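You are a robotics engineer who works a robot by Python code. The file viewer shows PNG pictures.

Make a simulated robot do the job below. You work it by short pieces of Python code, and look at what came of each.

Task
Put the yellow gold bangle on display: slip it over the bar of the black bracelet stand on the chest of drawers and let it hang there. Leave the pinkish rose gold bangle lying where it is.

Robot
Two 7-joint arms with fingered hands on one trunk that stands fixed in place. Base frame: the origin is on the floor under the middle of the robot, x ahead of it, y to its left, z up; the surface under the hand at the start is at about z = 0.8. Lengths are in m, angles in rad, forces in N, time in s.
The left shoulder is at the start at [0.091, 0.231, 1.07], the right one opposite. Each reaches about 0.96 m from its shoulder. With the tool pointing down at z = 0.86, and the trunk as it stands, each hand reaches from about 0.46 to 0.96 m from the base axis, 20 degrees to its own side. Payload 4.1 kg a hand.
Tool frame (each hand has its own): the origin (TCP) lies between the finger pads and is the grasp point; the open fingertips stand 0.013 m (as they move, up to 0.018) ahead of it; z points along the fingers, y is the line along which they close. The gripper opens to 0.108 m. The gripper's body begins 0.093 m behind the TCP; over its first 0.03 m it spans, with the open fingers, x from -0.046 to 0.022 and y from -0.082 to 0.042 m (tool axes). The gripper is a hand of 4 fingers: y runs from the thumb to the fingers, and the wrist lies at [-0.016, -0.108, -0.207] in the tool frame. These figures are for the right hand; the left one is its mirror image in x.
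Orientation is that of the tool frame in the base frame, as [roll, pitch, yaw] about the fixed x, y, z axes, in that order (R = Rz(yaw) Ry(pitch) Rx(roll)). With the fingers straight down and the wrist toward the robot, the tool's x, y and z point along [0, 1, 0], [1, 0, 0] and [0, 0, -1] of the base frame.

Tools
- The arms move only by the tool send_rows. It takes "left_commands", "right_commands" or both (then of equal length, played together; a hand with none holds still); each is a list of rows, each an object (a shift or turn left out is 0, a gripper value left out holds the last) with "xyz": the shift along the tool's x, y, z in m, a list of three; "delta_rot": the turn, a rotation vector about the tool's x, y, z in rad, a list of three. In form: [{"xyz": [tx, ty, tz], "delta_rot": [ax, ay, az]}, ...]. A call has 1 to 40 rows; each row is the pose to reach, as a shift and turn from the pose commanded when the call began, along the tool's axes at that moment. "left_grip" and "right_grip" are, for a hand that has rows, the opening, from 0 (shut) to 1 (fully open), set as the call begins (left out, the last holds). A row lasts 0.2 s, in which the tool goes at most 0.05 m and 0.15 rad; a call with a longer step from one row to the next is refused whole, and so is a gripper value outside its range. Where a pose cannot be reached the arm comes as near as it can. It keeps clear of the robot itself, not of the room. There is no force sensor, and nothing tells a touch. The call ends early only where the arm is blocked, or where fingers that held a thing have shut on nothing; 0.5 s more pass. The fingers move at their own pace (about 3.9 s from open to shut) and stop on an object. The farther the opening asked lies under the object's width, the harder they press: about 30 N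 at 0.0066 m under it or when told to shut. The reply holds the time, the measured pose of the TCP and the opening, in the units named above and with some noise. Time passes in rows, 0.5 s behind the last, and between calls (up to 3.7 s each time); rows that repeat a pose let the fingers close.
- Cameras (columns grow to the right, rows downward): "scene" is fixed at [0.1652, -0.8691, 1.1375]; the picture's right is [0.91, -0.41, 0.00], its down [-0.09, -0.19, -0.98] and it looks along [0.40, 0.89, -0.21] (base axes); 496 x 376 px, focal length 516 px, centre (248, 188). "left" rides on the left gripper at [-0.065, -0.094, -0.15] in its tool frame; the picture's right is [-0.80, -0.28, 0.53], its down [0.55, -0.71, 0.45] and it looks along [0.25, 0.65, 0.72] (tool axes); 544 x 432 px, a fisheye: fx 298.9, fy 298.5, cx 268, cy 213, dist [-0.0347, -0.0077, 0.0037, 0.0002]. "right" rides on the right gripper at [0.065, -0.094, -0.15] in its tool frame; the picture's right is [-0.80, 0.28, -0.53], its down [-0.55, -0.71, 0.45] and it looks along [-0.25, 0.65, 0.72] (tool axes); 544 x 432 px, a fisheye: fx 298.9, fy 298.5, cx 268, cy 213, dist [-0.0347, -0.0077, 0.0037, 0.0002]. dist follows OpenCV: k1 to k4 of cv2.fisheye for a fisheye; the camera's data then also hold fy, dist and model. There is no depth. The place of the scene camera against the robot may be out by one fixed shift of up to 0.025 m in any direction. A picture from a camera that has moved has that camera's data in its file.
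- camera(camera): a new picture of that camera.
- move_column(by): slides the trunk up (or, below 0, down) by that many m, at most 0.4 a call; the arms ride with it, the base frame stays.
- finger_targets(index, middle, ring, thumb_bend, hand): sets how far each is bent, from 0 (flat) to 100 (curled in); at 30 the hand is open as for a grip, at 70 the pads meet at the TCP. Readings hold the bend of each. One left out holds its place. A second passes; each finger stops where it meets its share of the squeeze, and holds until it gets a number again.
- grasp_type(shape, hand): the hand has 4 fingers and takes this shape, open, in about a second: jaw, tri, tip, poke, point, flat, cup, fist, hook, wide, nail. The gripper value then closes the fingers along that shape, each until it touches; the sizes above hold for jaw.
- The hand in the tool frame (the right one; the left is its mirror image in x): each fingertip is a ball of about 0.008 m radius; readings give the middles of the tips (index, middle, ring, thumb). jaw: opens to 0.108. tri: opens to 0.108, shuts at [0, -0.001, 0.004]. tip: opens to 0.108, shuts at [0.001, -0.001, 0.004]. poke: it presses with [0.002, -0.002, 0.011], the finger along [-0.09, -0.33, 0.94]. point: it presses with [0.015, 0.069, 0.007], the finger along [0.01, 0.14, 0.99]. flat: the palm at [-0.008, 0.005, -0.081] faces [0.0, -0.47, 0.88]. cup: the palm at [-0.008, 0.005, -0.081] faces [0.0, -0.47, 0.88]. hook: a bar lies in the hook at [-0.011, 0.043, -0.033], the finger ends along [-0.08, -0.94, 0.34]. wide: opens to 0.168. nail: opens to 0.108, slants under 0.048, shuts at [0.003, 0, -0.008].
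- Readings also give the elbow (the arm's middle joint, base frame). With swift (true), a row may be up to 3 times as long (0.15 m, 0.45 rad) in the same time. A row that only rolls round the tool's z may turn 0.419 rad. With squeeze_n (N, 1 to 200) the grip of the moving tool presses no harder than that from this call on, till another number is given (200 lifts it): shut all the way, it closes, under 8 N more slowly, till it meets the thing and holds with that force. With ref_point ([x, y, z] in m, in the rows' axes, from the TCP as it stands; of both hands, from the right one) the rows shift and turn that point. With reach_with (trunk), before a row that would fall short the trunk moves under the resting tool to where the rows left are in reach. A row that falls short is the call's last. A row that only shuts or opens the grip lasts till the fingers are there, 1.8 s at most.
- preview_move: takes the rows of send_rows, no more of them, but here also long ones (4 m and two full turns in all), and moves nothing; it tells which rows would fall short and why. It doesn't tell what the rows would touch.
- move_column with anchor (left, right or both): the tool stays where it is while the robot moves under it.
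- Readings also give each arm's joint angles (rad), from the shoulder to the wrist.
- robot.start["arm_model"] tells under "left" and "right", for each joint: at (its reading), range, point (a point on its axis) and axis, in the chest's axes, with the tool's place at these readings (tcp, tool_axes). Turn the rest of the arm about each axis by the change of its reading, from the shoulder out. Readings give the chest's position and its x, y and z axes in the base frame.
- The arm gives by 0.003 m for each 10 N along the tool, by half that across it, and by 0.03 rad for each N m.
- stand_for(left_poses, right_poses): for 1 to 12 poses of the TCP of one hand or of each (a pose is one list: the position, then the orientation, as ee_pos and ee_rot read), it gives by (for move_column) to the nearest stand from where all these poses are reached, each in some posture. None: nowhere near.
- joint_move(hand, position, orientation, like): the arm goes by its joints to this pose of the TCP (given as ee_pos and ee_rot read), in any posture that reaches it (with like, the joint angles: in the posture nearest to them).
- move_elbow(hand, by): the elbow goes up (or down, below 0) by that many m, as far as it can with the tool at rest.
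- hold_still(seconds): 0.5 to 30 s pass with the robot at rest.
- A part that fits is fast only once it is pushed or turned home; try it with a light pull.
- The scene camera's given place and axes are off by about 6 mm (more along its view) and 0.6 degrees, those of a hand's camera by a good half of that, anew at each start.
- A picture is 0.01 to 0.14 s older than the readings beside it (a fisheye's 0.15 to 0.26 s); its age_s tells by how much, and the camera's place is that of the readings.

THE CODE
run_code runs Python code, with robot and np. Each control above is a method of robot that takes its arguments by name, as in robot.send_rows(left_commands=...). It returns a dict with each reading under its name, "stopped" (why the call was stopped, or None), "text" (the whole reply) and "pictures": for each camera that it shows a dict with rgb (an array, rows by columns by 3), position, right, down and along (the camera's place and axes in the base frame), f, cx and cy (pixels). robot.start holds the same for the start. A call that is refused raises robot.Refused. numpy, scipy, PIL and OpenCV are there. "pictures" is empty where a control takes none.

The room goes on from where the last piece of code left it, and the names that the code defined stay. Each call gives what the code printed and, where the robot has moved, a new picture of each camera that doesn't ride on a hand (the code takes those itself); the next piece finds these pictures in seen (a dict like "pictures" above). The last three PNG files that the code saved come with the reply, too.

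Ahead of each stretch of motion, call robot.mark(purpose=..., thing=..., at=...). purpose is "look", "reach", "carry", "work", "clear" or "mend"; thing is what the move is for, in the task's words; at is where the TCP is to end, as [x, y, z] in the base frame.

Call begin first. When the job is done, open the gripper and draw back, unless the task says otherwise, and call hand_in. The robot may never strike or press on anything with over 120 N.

Request:
begin()

```text
The code runs in /workdir/runs/start0.
time: 0.0
left_ee_pos: [0.6118, 0.081, 1.155]
left_ee_rot: [-3.139, -0.002, 1.571]
left_finger_gap: 0.1077
left_shape: jaw
left_bend: [30.0, 30.0, 30.0, 30.0]
left_fingertips: [[-0.0084, 0.0606, 0.0044], [0.0102, 0.0619, 0.0033], [0.0277, 0.0615, -0.0003], [0.0069, -0.0605, 0.0015]]
left_joint angles: [1.878, 0.922, -1.025, 1.503, -1.724, 1.698, -2.169]
left_elbow: [0.398, 0.3884, 1.2363]
right_ee_pos: [0.4875, -0.4666, 1.1519]
right_ee_rot: [3.141, 0.0, 1.569]
right_finger_gap: 0.1079
right_shape: jaw
right_bend: [30.0, 30.0, 30.0, 30.0]
right_fingertips: [[0.0089, 0.0606, 0.0041], [-0.0104, 0.0626, 0.0044], [-0.0284, 0.0611, -0.0002], [-0.0069, -0.0615, 0.0024]]
right_joint angles: [0.384, 1.925, 0.276, 2.002, 1.829, -1.44, 0.613]
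right_elbow: [0.0945, -0.5919, 1.1935]
trunk travel left (down, up): [-0.55, 0.39]
chest position: [0.0043, -0.0016, 1.0428]
chest axes: [[1.0, -0.0004, -0.0033], [0.0004, 1.0, 0.0013], [0.0033, -0.0013, 1.0]]
at 0 s; pictures: scene
```

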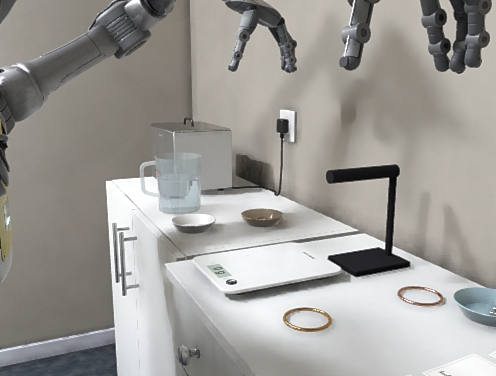

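```python
from PIL import Image
import cv2, json
print(robot.start.keys())
print(robot.start['arm_model'])
P0={}
for c in ['scene','left','right']:
    r=robot.camera(camera=c)
    p=r['pictures'][c]; P0[c]=p
    print(c,{k:v for k,v in p.items() if k!='rgb'})
    im=Image.fromarray(p['rgb']); im=im.resize((im.width*2,im.height*2),Image.LANCZOS); im.save(f'{c}0.png')
print(r['text'])
```

```text
dict_keys(['stopped', 'text', 'time', 'left_ee_pos', 'left_ee_rot', 'left_finger_gap', 'left_shape', 'left_bend', 'left_fingertips', 'left_joint angles', 'left_elbow', 'right_ee_pos', 'right_ee_rot', 'right_finger_gap', 'right_shape', 'right_bend', 'right_fingertips', 'right_joint angles', 'right_elbow', 'trunk travel left (down, up)', 'chest position', 'chest axes', 'pictures', 'arm_model'])
{'left': {'at': [1.87745, 0.92223, -1.02398, 1.50308, -1.72473, 1.69768, -2.16962], 'range': [[-1.15192, 2.96706], [-0.40143, 2.56563], [-2.56563, 2.56563], [0.03491, 2.51327], [-2.86234, 2.86234], [-2.00713, 2.00713], [-3.00197, 3.00197]], 'point': [[0.0665, 0.167, 0.0003], [0.0872, 0.2323, 0.0273], [0.176, 0.288, 0.0743], [0.3932, 0.391, 0.1968], [0.4557, 0.3216, 0.2554], [0.4955, 0.101, 0.3218], [0.5288, 0.101, 0.2781]], 'axis': [[0.001, -0.9557, -0.2943], [-0.305, -0.2805, 0.9101], [-0.7733, -0.4848, -0.4086], [0.5495, -0.1912, -0.8133], [-0.3678, 0.8187, -0.441], [0.657, 0.5644, 0.4998], [-0.6062, 0.0014, 0.7953]], 'slides': [False, False, False, False, False, False, False], 'tcp': [0.6048, 0.0845, 0.1155], 'tool_axes': [[0.0002, 1.0, -0.0016], [1.0, -0.0002, 0.0056], [0.0056, -0.0016, -1.0]]}, 'right': {'at': [0.38485, 1.92492, 0.27646, 2.00154, 1.82928, -1.44025, 0.61226], 'range': [[-1.15192, 2.96706], [-0.40143, 2.56563], [-2.56563, 2.56563], [0.03491, 2.51327], [-2.86234, 2.86234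], [-2.00713, 2.00713], [-3.00197, 3.00197]], 'point': [[0.0665, -0.1643, 0.0007], [0.0747, -0.2374, 0.0024], [0.0722, -0.3452, 0.0419], [0.0913, -0.5906, 0.1526], [0.1776, -0.5547, 0.2111], [0.3699, -0.4799, 0.3208], [0.4033, -0.4801, 0.2771]], 'axis': [[-0.001, -0.9549, 0.2968], [-0.9257, -0.1114, -0.3616], [-0.0215, -0.9386, 0.3442], [-0.6161, 0.2836, 0.7349], [0.7244, 0.5703, 0.3872], [0.4565, -0.8178, 0.3504], [0.6065, -0.0021, -0.7951]], 'slides': [False, False, False, False, False, False, False], 'tcp': [0.4794, -0.4643, 0.1145], 'tool_axes': [[0.0005, 1.0, -0.0023], [1.0, -0.0005, 0.0059], [0.0059, -0.0023, -1.0]]}}
scene {'position': array([ 0.1652, -0.8691,  1.1375]), 'right': array([ 0.914 , -0.4058,  0.    ]), 'down': array([-0.0851, -0.1917, -0.9778]), 'along': array([ 0.3967,  0.8937, -0.2097]), 'f': 516.5, 'cx': 248.0, 'cy': 188.0, 'age_s': 0.019}
left {'position': array([0.518 , 0.0167, 1.3042]), 'right': array([-0.2844, -0.7968, -0.5332]), 'down': array([-0.7056,  0.5505, -0.4462]), 'along': array([ 0.6491,  0.2492, -0.7187]), 'f': 298.9, 'cx': 268.0, 'cy': 213.0, 'fy': 298.5, 'dist': array([-0.0347, -0.0077,  0.0037,  0.0002]), 'model': 'fisheye', 'age_s': 0.246}
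right {'position': array([ 0.3942, -0.4021,  1.3036]), 'right': array([ 0.2824, -0.7984,  0.5318]), 'down': array([-0.7064, -0.5481, -0.4478]), 'along': array([ 0.649 , -0.2492, -0.7188]), 'f': 298.9, 'cx': 268.0, 'cy': 213.0, 'fy': 298.5, 'dist': array([-0.0347, -0.0077,  0.0037,  0.0002]), 'model': 'fisheye', 'age_s': 0.217}
taken
at 0 s; pictures: scene0.png, left0.png, right0.png
```

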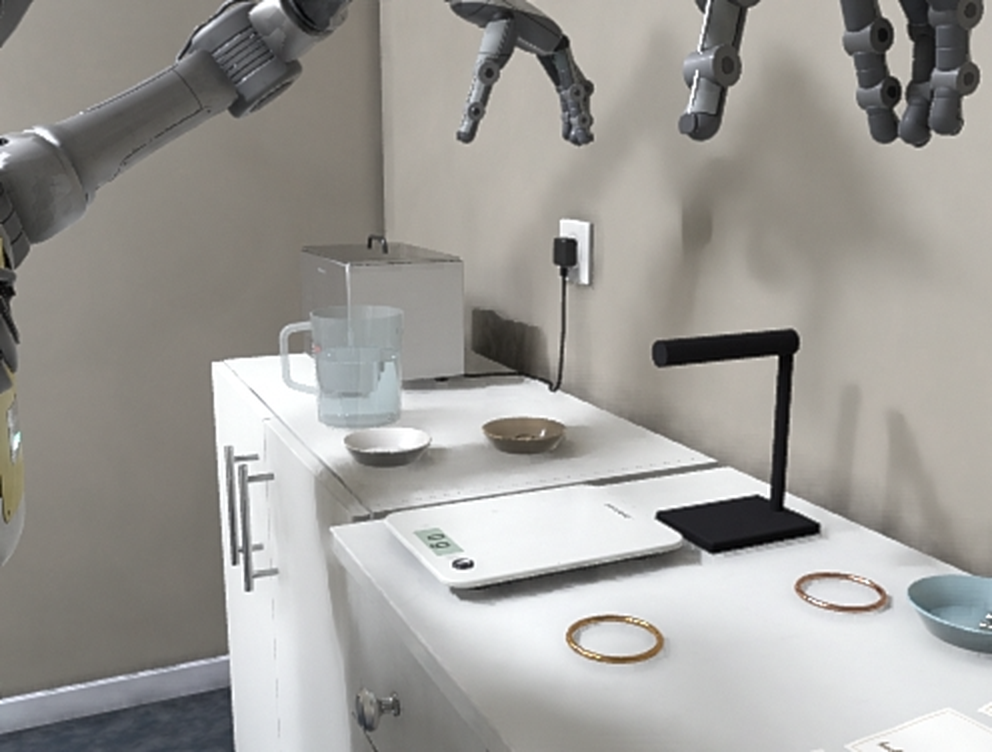

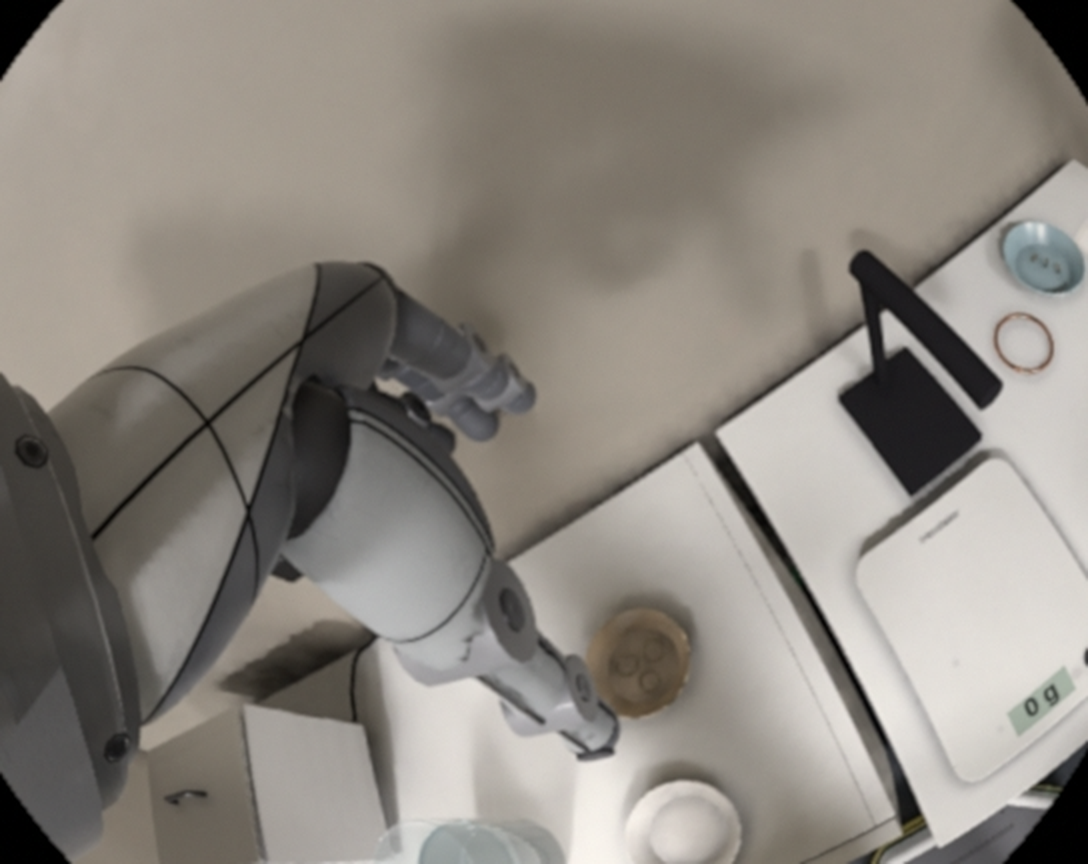

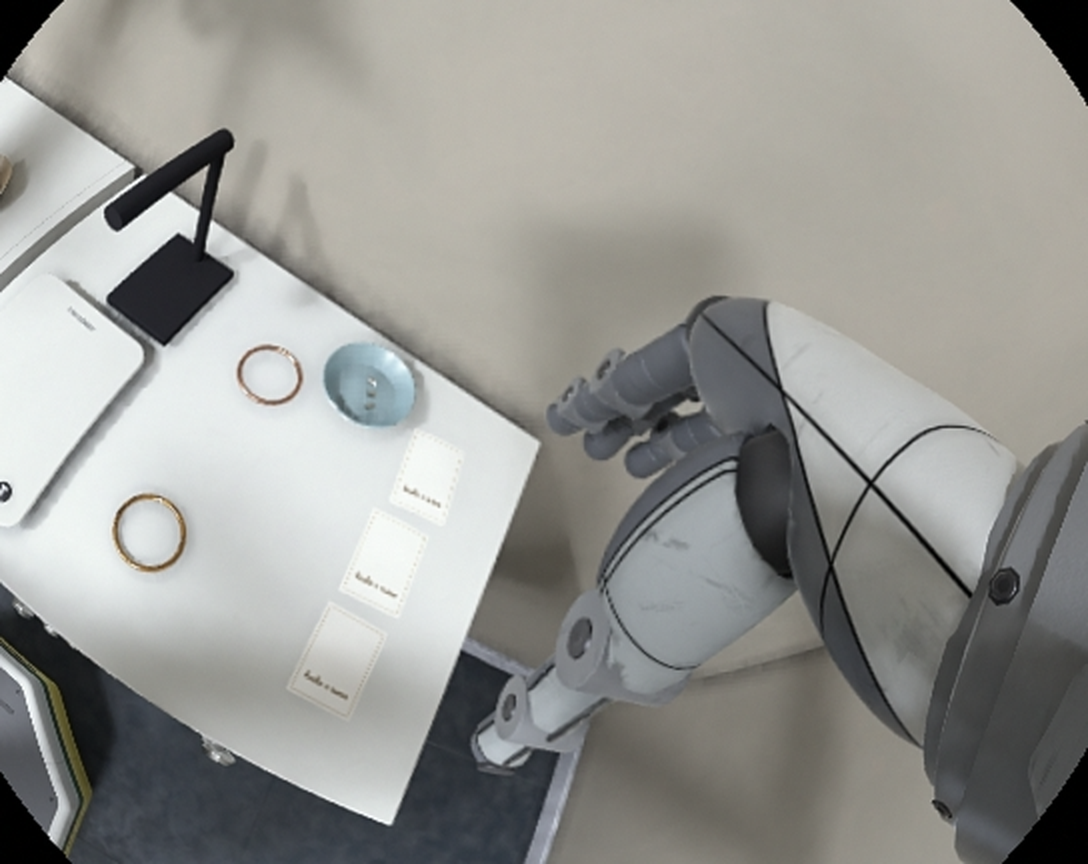

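```python
from scipy.spatial.transform import Rotation as Rot
from scipy.optimize import least_squares
from PIL import ImageDraw
def ray(p,u,v):
    if p.get('model')=='fisheye':
        K=np.array([[p['f'],0,p['cx']],[0,p['fy'],p['cy']],[0,0,1.]])
        x,y=cv2.fisheye.undistortPoints(np.array([[[u,v]]],float),K,np.array(p['dist'],float))[0,0]
    else:
        x=(u-p['cx'])/p['f']; y=(v-p['cy'])/p['f']
    d=x*np.array(p['right'])+y*np.array(p['down'])+np.array(p['along'])
    return np.array(p['position']),d/np.linalg.norm(d)
def proj(p,X):
    X=np.atleast_2d(X)-np.array(p['position'])
    x=X@np.array(p['right']);y=X@np.array(p['down']);z=X@np.array(p['along'])
    if p.get('model')=='fisheye':
        r=np.hypot(x,y);t=np.arctan2(r,z);k=p['dist']
        td=t*(1+k[0]*t**2+k[1]*t**4+k[2]*t**6+k[3]*t**8)
        return np.c_[p['cx']+p['f']*td*x/r,p['cy']+p['fy']*td*y/r]
    return np.c_[p['cx']+p['f']*x/z,p['cy']+p['f']*y/z]
def tri(obs):
    A=np.zeros((3,3));b=np.zeros(3);R=[]
    for p,u,v in obs:
        o,d=ray(p,u,v);M=np.eye(3)-np.outer(d,d);A+=M;b+=M@o;R.append((o,M))
    X=np.linalg.solve(A,b)
    return X,[round(float(np.linalg.norm(M@(X-o))),4) for o,M in R]
def onz(p,u,v,z):
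    o,d=ray(p,u,v);return o+d*(z-o[2])/d[2]
def crop(p,box,s,name,pts=None,grid=10):
    x0,y0,x1,y1=box
    im=Image.fromarray(p['rgb']).crop(box).resize(((x1-x0)*s,(y1-y0)*s),Image.BICUBIC)
    d=ImageDraw.Draw(im)
    if grid:
        for x in range((x0//grid+1)*grid,x1,grid):
            X=(x-x0+.5)*s; d.line([X,0,X,8],fill='red'); d.text((X+2,8),str(x),fill='red')
            for y in range((y0//grid+1)*grid,y1,grid):
                Y=(y-y0+.5)*s; d.point([X,Y],fill='red');d.point([X+1,Y],fill='red');d.point([X,Y+1],fill='red')
        for y in range((y0//grid+1)*grid,y1,grid):
            Y=(y-y0+.5)*s; d.line([0,Y,8,Y],fill='red'); d.text((10,Y-5),str(y),fill='red')
    if pts is not None:
        for u,v in pts:
            X=(u-x0+.5)*s;Y=(v-y0+.5)*s; d.ellipse([X-1,Y-1,X+1,Y+1],fill='lime')
    im.save(name)
crop(P0['scene'],(270,150,460,345),5,'a.png')
crop(P0['left'],(400,110,544,260),6,'b.png')
crop(P0['right'],(30,50,170,300),5,'c.png')
```

```text
at 0 s; pictures: a.png, b.png, c.png
```

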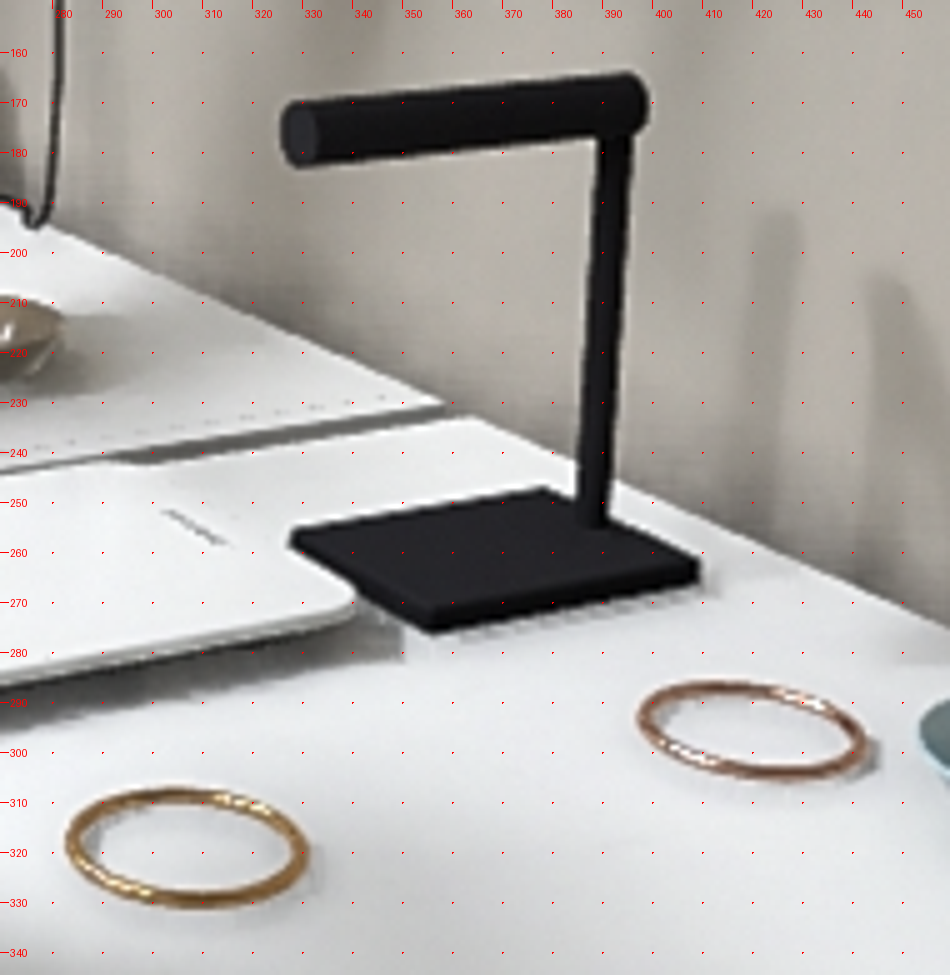

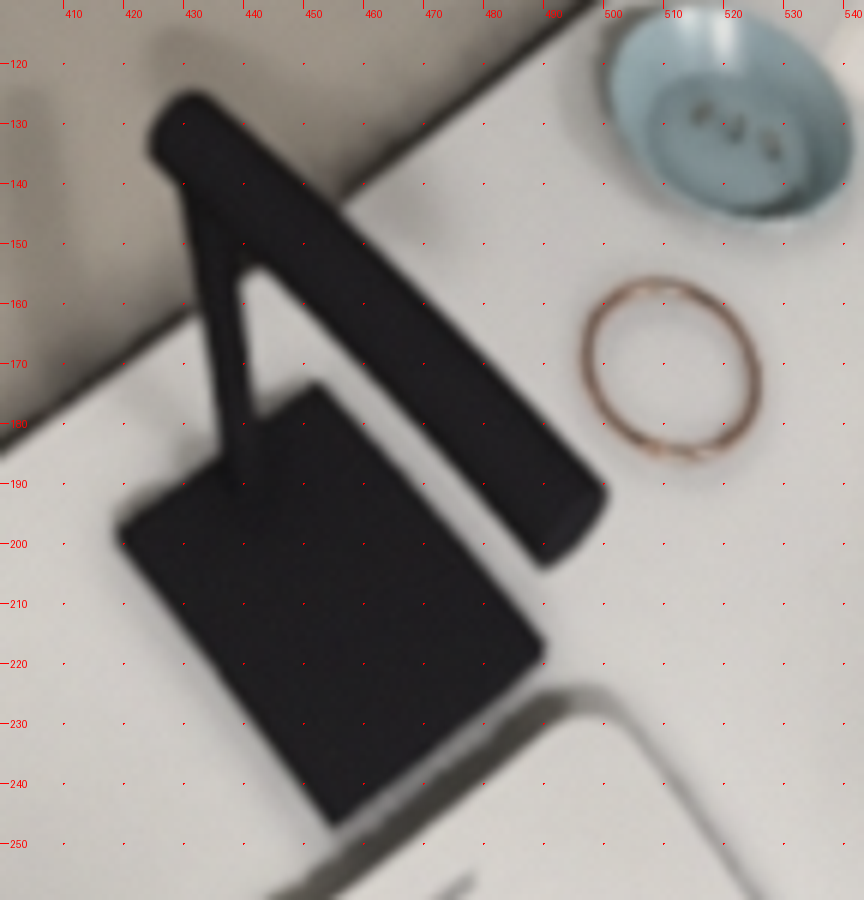

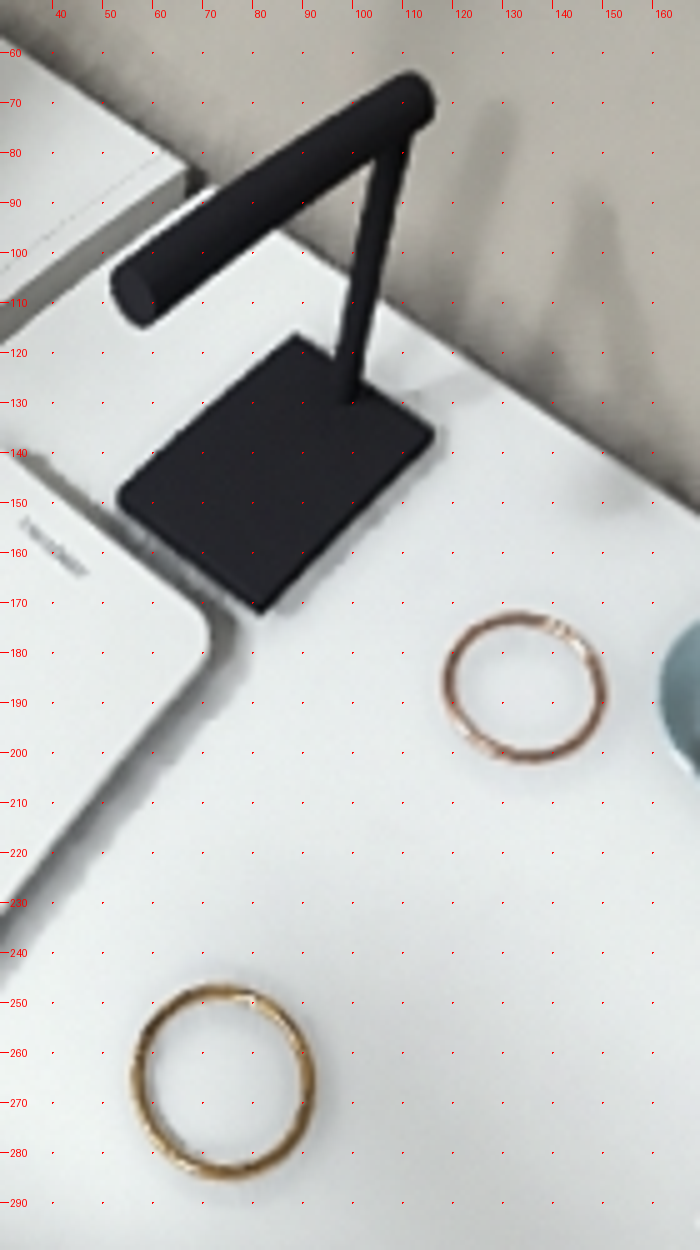

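```python
S,L,Rr=P0['scene'],P0['left'],P0['right']
F={'tip':[(329.5,176.3),(495.2,197.5),(56,108.7)],
'back':[(395.5,170.3),(429,130.5),(112.5,69)],
'b_fl':[(327.5,256),(455,247.5),(52.7,148.5)],
'b_fr':[(355.5,271.5),(490.5,216.5),(81,170.5)],
'b_br':[(409.5,261.3),(452,172.5),(116.5,135.5)],
'b_bl':[(378.5,246.8),(418.3,197),(88.7,116)],
'rose':[(420.3,295.5),(511.2,170.7),(134.5,186.9)],
'gold':[(307,319),None,(74.2,265.7)]}
for k,v in F.items():
    obs=[(p,*uv) for p,uv in zip([S,L,Rr],v) if uv]
    print(k,tri(obs),'| LR',tri(obs[1:]) if len(obs)==3 else '')
```

```text
tip (array([ 0.63349446, -0.14565176,  0.96947451]), [0.0059, 0.0038, 0.0052]) | LR (array([ 0.63506004, -0.14523846,  0.96119973]), [0.0004, 0.0004])
back (array([ 0.77508612, -0.14417805,  0.96939156]), [0.0053, 0.0032, 0.0056]) | LR (array([ 0.77989633, -0.1440705 ,  0.96102671]), [0.0011, 0.0011])
b_fl (array([ 0.66369739, -0.10112415,  0.80899805]), [0.0067, 0.0056, 0.0073]) | LR (array([ 0.66747659, -0.09955073,  0.79266062]), [0.0009, 0.0009])
b_fr (array([ 0.66454762, -0.18837904,  0.81062628]), [0.0055, 0.0041, 0.0066]) | LR (array([ 0.66774482, -0.18886901,  0.79743004]), [0.0013, 0.0013])
b_br (array([ 0.7827556 , -0.18774562,  0.81056131]), [0.0056, 0.0046, 0.0072]) | LR (array([ 0.79020341, -0.18871636,  0.79544015]), [0.0007, 0.0007])
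b_bl (array([ 0.78250939, -0.10075088,  0.81106235]), [0.0055, 0.0043, 0.0077]) | LR (array([ 0.79049387, -0.09971887,  0.79526172]), [0.0014, 0.0014])
rose (array([ 0.70964778, -0.29523471,  0.80219163]), [0.0055, 0.0046, 0.006]) | LR (array([ 0.71381217, -0.29770277,  0.78904329]), [0.0005, 0.0005])
gold (array([ 0.50587013, -0.29836966,  0.81074604]), [0.0017, 0.0017]) | LR
at 0 s; pictures: none, as the robot has not moved
```

```python
def Rm(rpy): return Rot.from_euler('xyz',rpy).as_matrix()
def tips(r,h): return np.array(r[h+'_ee_pos'])+np.array(r[h+'_fingertips'])@Rm(r[h+'_ee_rot']).T
st=robot.start
tl,tr=tips(st,'left'),tips(st,'right')
print(proj(S,tl),proj(S,tr))
crop(S,(210,20,310,90),9,'a.png',proj(S,tl))
crop(S,(330,10,496,90),7,'b.png',proj(S,tr))
print(proj(Rr,tr),proj(L,tl))
crop(Rr,(220,160,380,400),5,'c.png',proj(Rr,tr))
```

```text
[[288.432368    70.64302959]
 [284.67831596  70.18135478]
 [280.5800521   68.48561248]
 [229.77875539  68.70891039]] [[430.7997369   66.652314  ]
 [446.71799353  66.62157623]
 [460.28547092  61.20705619]
 [336.37444313  63.30539492]]
[[274.76026365 201.84385273]
 [294.86408223 214.13246589]
 [315.52908455 225.43584378]
 [239.14902743 366.49946097]] [[259.39454849 200.3384992 ]
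 [239.07773652 212.06181577]
 [219.25316028 222.67970539]
 [293.65424945 363.8994    ]]
at 0 s; pictures: a.png, b.png, c.png
```

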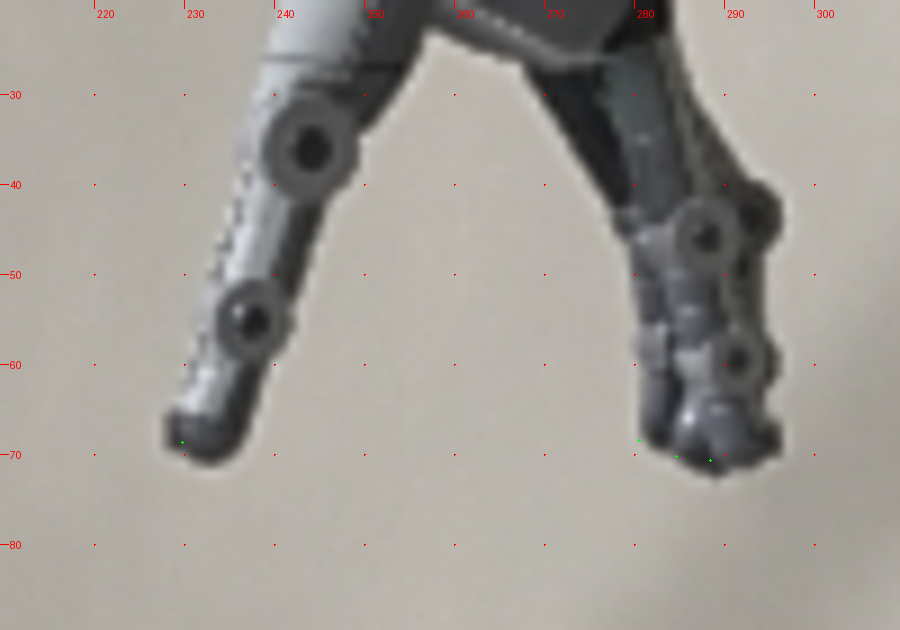

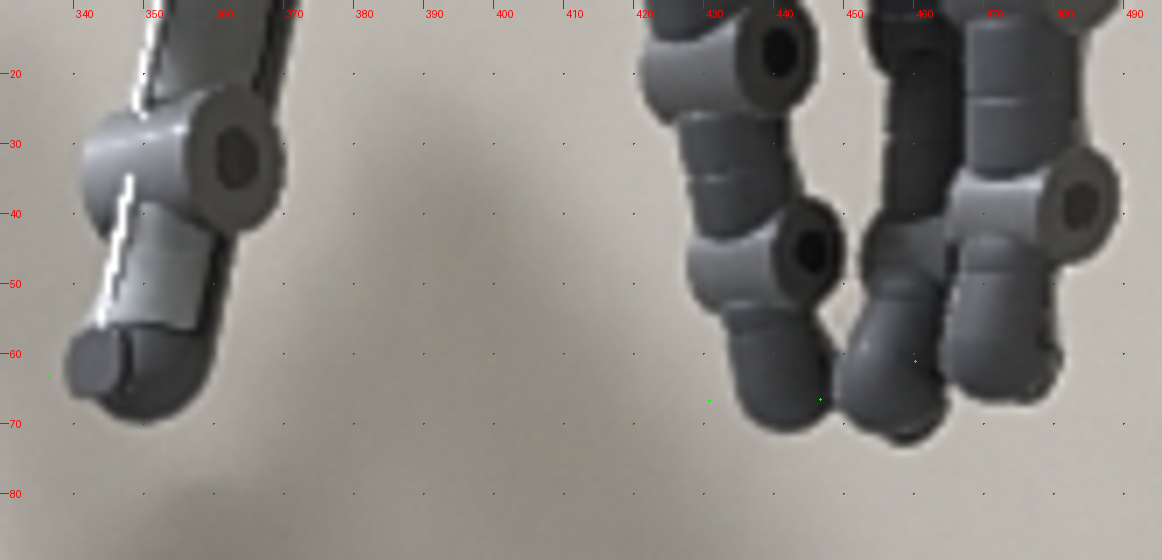

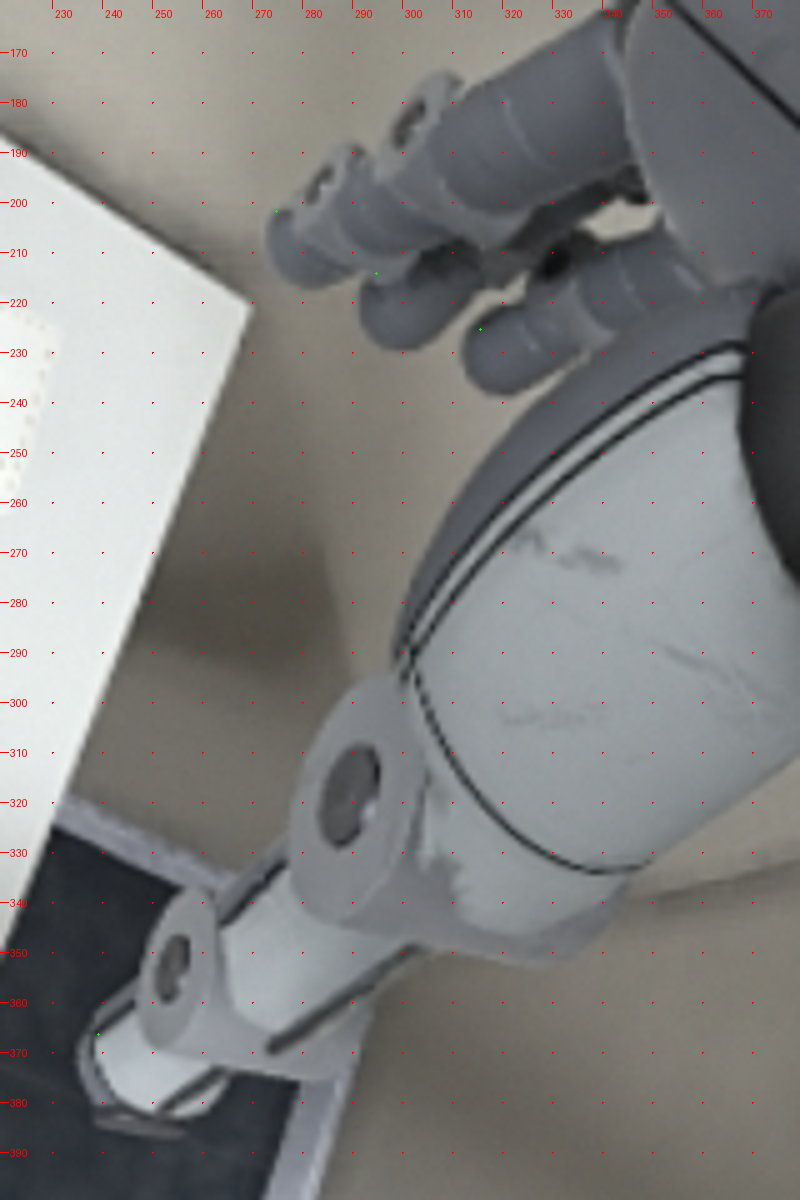

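```python
crop(L,(180,150,330,400),5,'a.png',proj(L,tl))
crop(S,(150,195,380,305),5,'b.png')
crop(L,(280,200,544,432),4,'c.png')
```

```text
at 0 s; pictures: a.png, b.png, c.png
```

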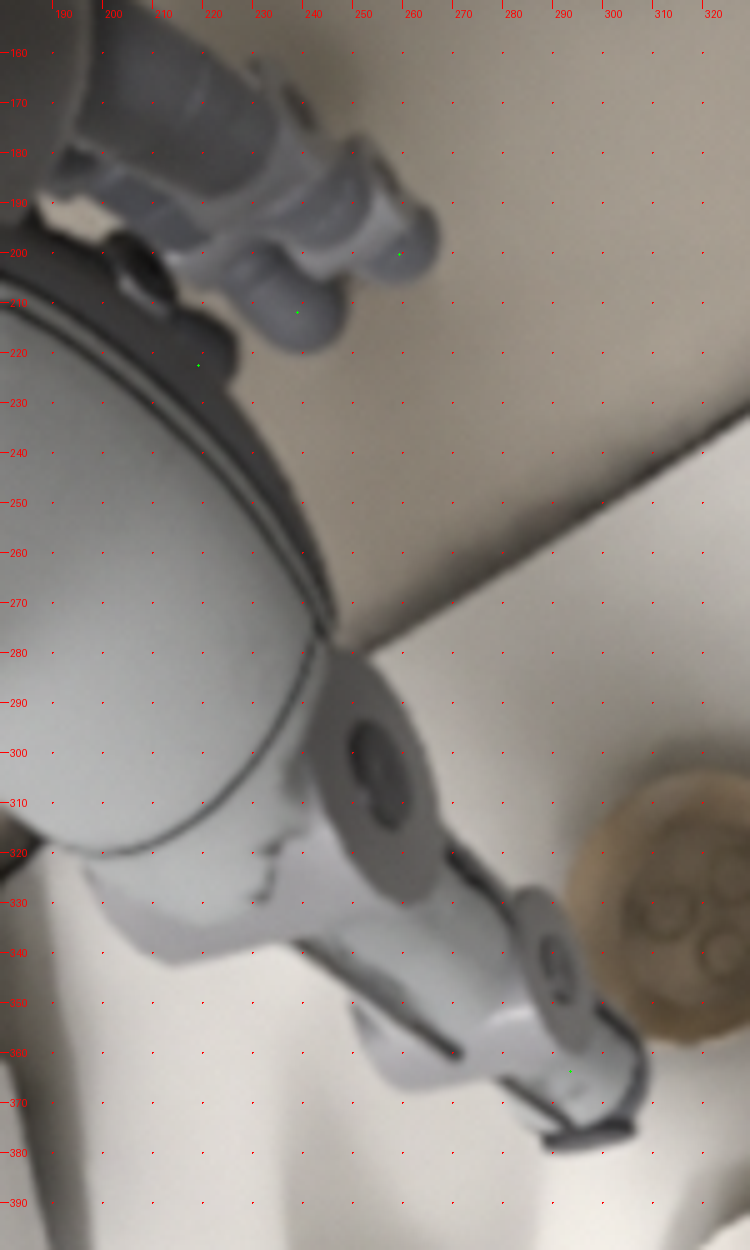

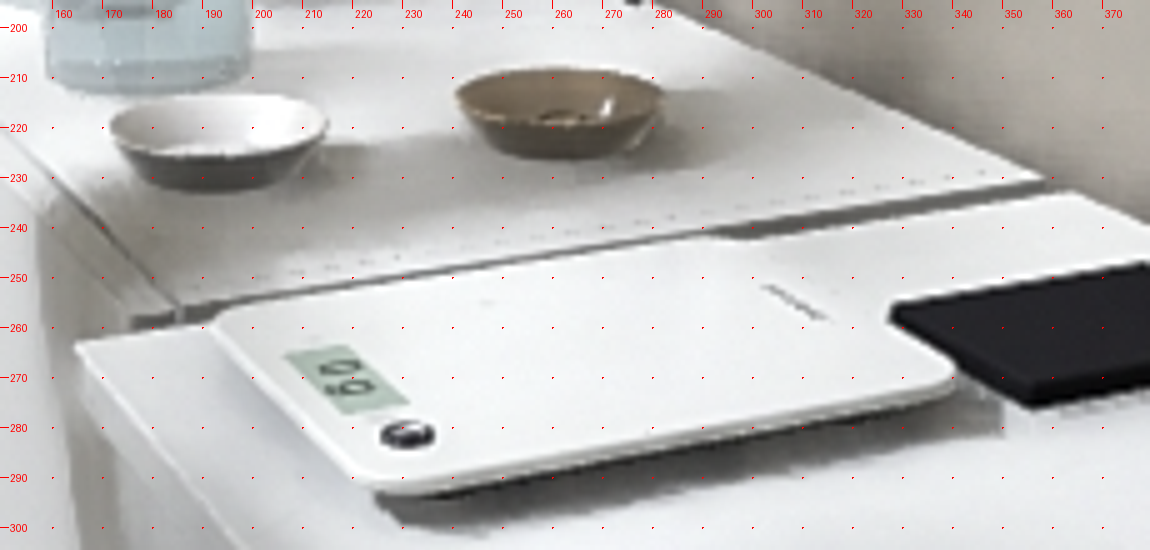

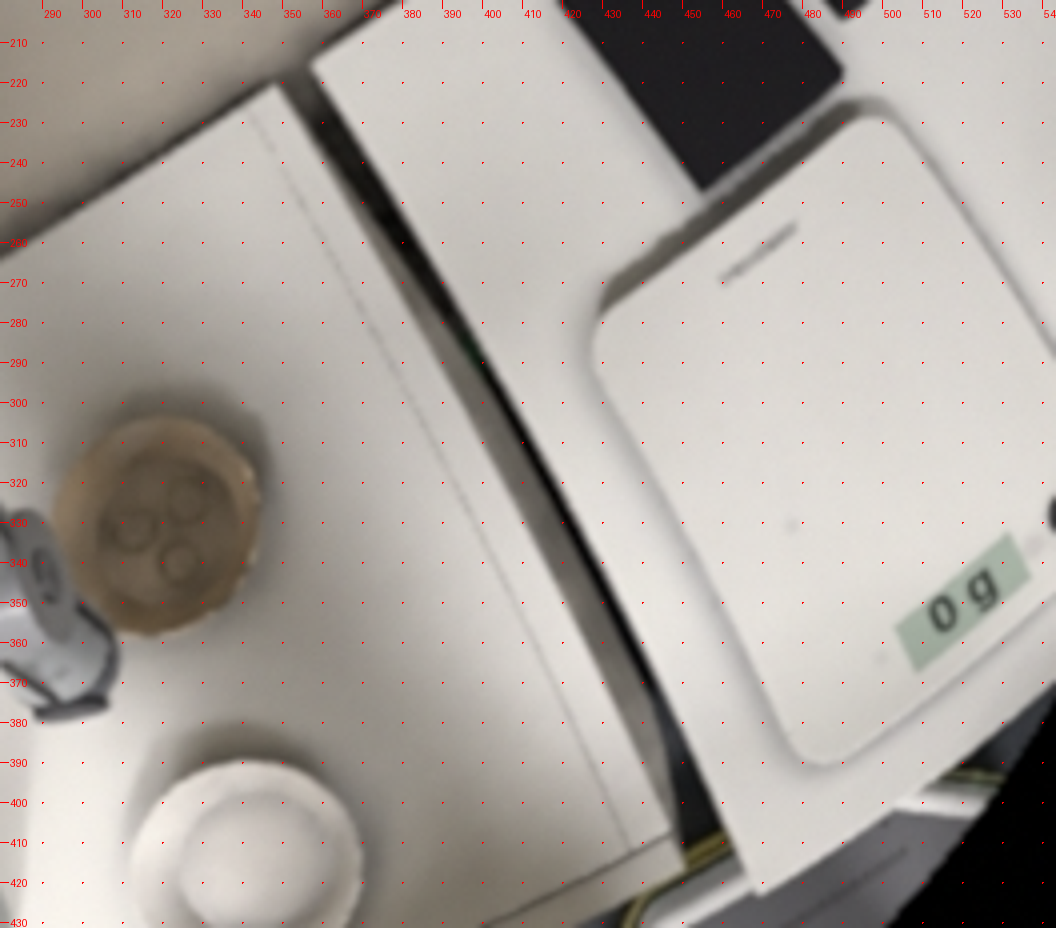

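```python
def corr(p,c):
    # c: shift (camera axes) and turn (camera axes)
    A=np.array([p['right'],p['down'],p['along']]).T
    q=dict(p); q['position']=np.array(p['position'])+A@c[:3]
    B=A@Rot.from_rotvec(c[3:]).as_matrix()
    q['right'],q['down'],q['along']=B.T
    return q
views={'S0':(S,'scene'),'L0':(L,'left'),'R0':(Rr,'right')}
OBS=[]
F2=dict(F)
F2.update({'c_bl':[(364.5,232.8),(356.7,215.2),None],'c_fl':[(164.3,263),(469.3,423.2),None],
'o_br':[(359,230),(348.3,220),(67.5,82.5)],'logo':[(308.3,255),(469,262.7),(40,159)],
'disp':[(218.9,270.3),(520,350.2),None],'bowl':[(261.4,214),(319,330.5),None]})
for k,v in F2.items():
    for n,uv in zip(['S0','L0','R0'],v):
        if uv: OBS.append((k,n,uv,0.6))
KN=[('S0',tr[0],(441.8,64.3),1.2),('S0',tr[1],(456.5,64.8),1.2),('S0',tr[2],(471.7,59.8),1.2),('S0',tr[3],(350,61.3),1.8),
('S0',tl[3],(232.7,67.2),1.),('S0',tl[0],(291.5,68.3),1.5),
('R0',tr[0],(281.5,208.3),1.2),('R0',tr[1],(300.3,221),1.2),('R0',tr[2],(320.7,229.8),1.2),('R0',tr[3],(248.5,370),3),
('L0',tl[0],(259,197.7),1.2),('L0',tl[1],(240.2,211.5),1.2),('L0',tl[2],(218.5,220.5),1.5),('L0',tl[3],(296,363),3)]
TAB={'c_bl':0,'c_fl':0,'gold':0.0028,'rose':0.0028}
def bundle():
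    names=sorted({o[0] for o in OBS}); cams=['scene','left','right']
    X0=[tri([(views[n][0],*uv) for k,n,uv,s in OBS if k==nm])[0] for nm in names]
    sig={'scene':np.r_[[.013]*3,[.007]*3],'left':np.r_[.0025,.0025,.004,[.0045]*3],'right':np.r_[.0025,.0025,.004,[.0045]*3]}
    def un(x): return {c:x[6*i:6*i+6] for i,c in enumerate(cams)},x[18],{n:x[19+3*i:22+3*i] for i,n in enumerate(names)}
    def res(x):
        C,zt,X=un(x); V={n:corr(p,C[c]) for n,(p,c) in views.items()}; r=[]
        for k,n,uv,s in OBS: r+=list((proj(V[n],X[k])[0]-uv)/s)
        for n,Y,uv,s in KN: r+=list((proj(V[n],Y)[0]-uv)/s)
        for c in cams: r+=list(C[c]/sig[c])
        for k,h in TAB.items(): r.append((X[k][2]-zt-h)/.0005)
        r.append((X['tip'][2]-X['back'][2])/.002)
        return np.array(r)
    s=least_squares(res,np.r_[np.zeros(18),.79,np.ravel(X0)])
    C,zt,X=un(s.x); sd=np.sqrt(np.diag(np.linalg.inv(s.jac.T@s.jac))); _,sz,sX=un(sd)
    print('cost',2*s.cost,len(s.fun)-len(s.x),'zt',zt,sz)
    for c in cams: print(c,C[c].round(4))
    for n in names: print(n,X[n].round(4),sX[n].round(4))
    return C,zt,X
np.set_printoptions(suppress=True,precision=4,linewidth=150)
C,zt,X=bundle()
Sc,Rc=corr(S,C['scene']),corr(Rr,C['right'])
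g=X['gold']
for p,pts in [(Sc,[(282.7,318),(285.8,318),(331.3,320),(328,320)]),(Rc,[(55.5,264),(58.5,264),(92.7,267),(89.7,267),(74,246.2),(74,249.2),(75,285.3),(75,282.3)])]:
    print([round(np.linalg.norm(onz(p,u,v,g[2])-g),4) for u,v in pts])
print('bar dia',13.3/516.5*((X['tip']-Sc['position'])@Sc['along']))
```

```text
cost 29.523247526224036 64 zt 0.7987451968588807 0.0020079731507254947
scene [-0.0146  0.      0.0003 -0.004   0.0079 -0.0005]
left [-0.0005  0.0012  0.0007 -0.0002  0.0014  0.0013]
right [-0.0035 -0.0035 -0.0041  0.0053 -0.0055  0.0039]
b_bl [ 0.7807 -0.095   0.8112] [0.0019 0.0015 0.0023]
b_br [ 0.7809 -0.1817  0.8105] [0.0019 0.0014 0.0022]
b_fl [ 0.6617 -0.0949  0.8088] [0.0016 0.0014 0.0021]
b_fr [ 0.6627 -0.1823  0.8103] [0.0015 0.0013 0.0021]
back [ 0.7722 -0.1386  0.9706] [0.0015 0.0012 0.0015]
bowl [0.6596 0.1785 0.8225] [0.0018 0.0022 0.0028]
c_bl [0.8345 0.0224 0.7988] [0.0023 0.0017 0.0021]
c_fl [0.3831 0.0191 0.7988] [0.0016 0.0016 0.002 ]
disp [ 0.4452 -0.099   0.8174] [0.0015 0.0015 0.0021]
gold [ 0.5065 -0.2848  0.8015] [0.0013 0.0013 0.002 ]
logo [ 0.6208 -0.0974  0.8183] [0.0015 0.0013 0.0021]
o_br [0.8348 0.0418 0.8001] [0.0024 0.0018 0.0026]
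rose [ 0.708  -0.289   0.8015] [0.0017 0.0013 0.002 ]
tip [ 0.631  -0.1395  0.9705] [0.0012 0.0011 0.0014]
[np.float64(0.0345), np.float64(0.0302), np.float64(0.0336), np.float64(0.029)]
[np.float64(0.0349), np.float64(0.0293), np.float64(0.0344), np.float64(0.0289), np.float64(0.0354), np.float64(0.0299), np.float64(0.0336), np.float64(0.0284)]
bar dia 0.022469343106093095
at 0 s; pictures: none, as the robot has not moved
```

```python
Rdown=np.array([[0,1,0],[1,0,0],[0,0,-1.]]).T
def pitchR(a): return Rot.from_rotvec([0,-a,0]).as_matrix()@Rdown   # fingers swing forward by a
def rpy(R): return list(Rot.from_matrix(R).as_euler('xyz'))
print(robot.stand_for(right_poses=[[.5385,-.287,.80]+rpy(Rdown),[.59,-.14,1.0]+rpy(Rdown),[.70,-.14,1.0]+rpy(Rdown)])['text'])
for a in [.5,1.0,1.3]:
    print(a,robot.stand_for(right_poses=[[.59,-.14,1.0]+rpy(pitchR(a)),[.70,-.14,1.0]+rpy(pitchR(a))])['text'])
robot.mark(purpose='reach',thing='yellow gold bangle',at=[0.5385,-0.287,0.803])
r=robot.grasp_type(shape='nail',hand='right')
print(r['text'])
```

```text
by: 0.0
0.5 by: 0.0
1.0 by: 0.0
1.3 by: 0.0
time: 0.9
left_ee_pos: [0.6117, 0.0814, 1.1543]
left_ee_rot: [-3.139, -0.002, 1.571]
left_finger_gap: 0.1077
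left_shape: jaw
left_bend: [30.0, 30.0, 30.0, 30.0]
left_fingertips: [[-0.0084, 0.0606, 0.0044], [0.0102, 0.0619, 0.0033], [0.0277, 0.0615, -0.0003], [0.0069, -0.0605, 0.0015]]
left_joint angles: [1.878, 0.923, -1.025, 1.503, -1.724, 1.698, -2.171]
left_elbow: [0.3972, 0.3907, 1.2391]
right_ee_pos: [0.4879, -0.4665, 1.1522]
right_ee_rot: [-3.14, -0.002, 1.571]
right_finger_gap: 0.1003
right_shape: nail
right_bend: [31.0, 90.0, 93.0, 31.0]
right_fingertips: [[0.0011, 0.0612, 0.0029], [-0.0105, -0.004, -0.0461], [-0.0274, -0.0084, -0.057], [-0.0069, -0.0615, 0.0024]]
right_joint angles: [0.384, 1.929, 0.274, 2.0, 1.833, -1.436, 0.611]
right_elbow: [0.0938, -0.5906, 1.1975]
trunk travel left (down, up): [-0.55, 0.39]
chest position: [0.0042, -0.0016, 1.0428]
chest axes: [[1.0, 0.0, -0.0033], [0.0, 1.0, 0.0013], [0.0033, -0.0013, 1.0]]
at 1 s; pictures: scene
```

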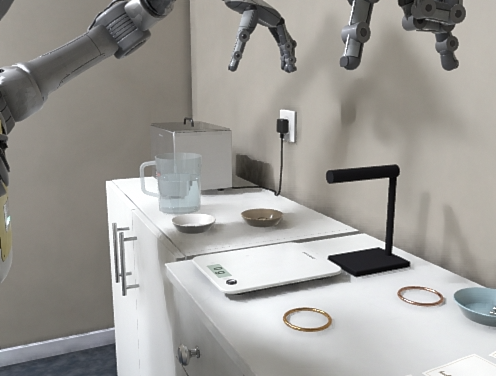

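```python
from scipy.spatial.transform import Slerp
cmd={'p':np.array([0.4877,-0.4665,1.152]),'R':Rdown.copy()}
def rows_for(poses):
    return [{'xyz':[float(a) for a in cmd['R'].T@(np.array(p)-cmd['p'])],'delta_rot':[float(a) for a in Rot.from_matrix(cmd['R'].T@R).as_rotvec()]} for p,R in poses]
def show(r):
    print({k:r[k] for k in r if k.startswith('right_') or k in('stopped','time')})
def go(poses,**kw):
    r=robot.send_rows(right_commands=rows_for(poses),**kw)
    cmd['p'],cmd['R']=np.array(poses[-1][0],float),poses[-1][1]
    show(r)
    if r['stopped'] or not r['text'].startswith('time'): print(r['text'][:500])
    return r
def bez(ctrl,R1,n,rend=1.0):
    ctrl=[cmd['p']]+[np.array(c,float) for c in ctrl]; sl=Slerp([0,1],Rot.from_matrix([cmd['R'],R1])); out=[]
    for i in range(1,n+1):
        t=i/n; s=t*t*(3-2*t); c=list(ctrl)
        while len(c)>1: c=[a*(1-s)+b*s for a,b in zip(c,c[1:])]
        tt=min(1,t/rend)
        out.append((c[0],sl(tt*tt*(3-2*tt)).as_matrix()))
    return out
def snap(c):
    r=robot.camera(camera=c); return r['pictures'][c],r
tgt=[0.5385,-0.287,0.835]
path=bez([[0.53,-0.31,1.06],[0.5385,-0.287,0.95],tgt],Rdown,18)
print(robot.preview_move(right_commands=rows_for(path))['text'])
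r=go(path,right_grip=0.17)
S1,r1=snap('scene'); R1,_=snap('right')
t1=tips(r1,'right')
crop(corr(S1,C['scene']),(260,200,400,340),7,'a.png',proj(corr(S1,C['scene']),t1))
crop(corr(R1,C['right']),(170,210,350,390),5,'b.png',proj(corr(R1,C['right']),t1))
```

```text
every row is in reach
right fingertips at the last pose, as now bent (base frame): [[0.597, -0.287, 0.833], [0.532, -0.297, 0.886], [0.528, -0.314, 0.896], [0.475, -0.294, 0.834]]
{'stopped': None, 'time': 8.3, 'right_ee_pos': [0.5353, -0.2869, 0.8361], 'right_ee_rot': [-3.14, -0.002, 1.569], 'right_finger_gap': 0.0179, 'right_shape': 'nail', 'right_bend': [71.0, 93.0, 95.0, 29.0], 'right_fingertips': [[0.0015, 0.0168, -0.0071], [-0.0086, -0.0039, -0.0509], [-0.0274, -0.0069, -0.0599], [0.001, -0.0177, -0.0088]], 'right_joint angles': [-0.909, 2.435, 0.522, 2.351, 0.634, -0.672, 1.888], 'right_elbow': [0.244, -0.5033, 1.2498]}
Traceback (most recent call last):
  File "code8", line 29, in <module>
    t1=tips(r1,'right')
  File "code4", line 3, in tips
    def tips(r,h): return np.array(r[h+'_ee_pos'])+np.array(r[h+'_fingertips'])@Rm(r[h+'_ee_rot']).T
                                   ~^^^^^^^^^^^^^
KeyError: 'right_ee_pos'
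at 8 s; pictures: scene
```

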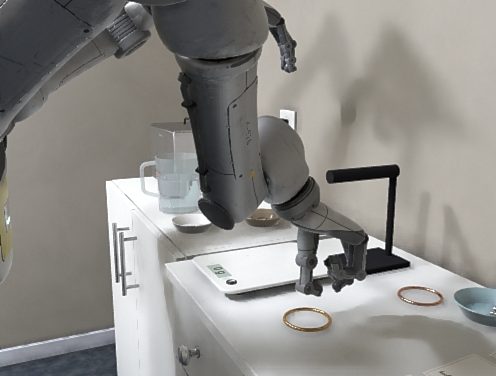

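```python
r1=r
t1=tips(r1,'right'); print(t1)
th=np.linspace(0,2*np.pi,48,endpoint=False)
ringpts=X['gold']+0.032*np.c_[np.cos(th),np.sin(th),0*th]
def bright(p,g=0.6):
    q=dict(p); q['rgb']=(255*(p['rgb']/255.)**g).astype(np.uint8); return q
crop(bright(S1),(270,210,390,340),8,'a.png',proj(corr(S1,C['scene']),np.r_[t1,ringpts]))
crop(R1,(170,210,350,390),5,'b.png',proj(corr(R1,C['right']),np.r_[t1,ringpts]))
crop(R1,(0,0,544,432),2,'c.png',grid=50)
```

```text
[[ 0.5521 -0.2854  0.8432]
 [ 0.5315 -0.2956  0.887 ]
 [ 0.5284 -0.3144  0.896 ]
 [ 0.5176 -0.2859  0.8449]]
at 8 s; pictures: a.png, b.png, c.png
```

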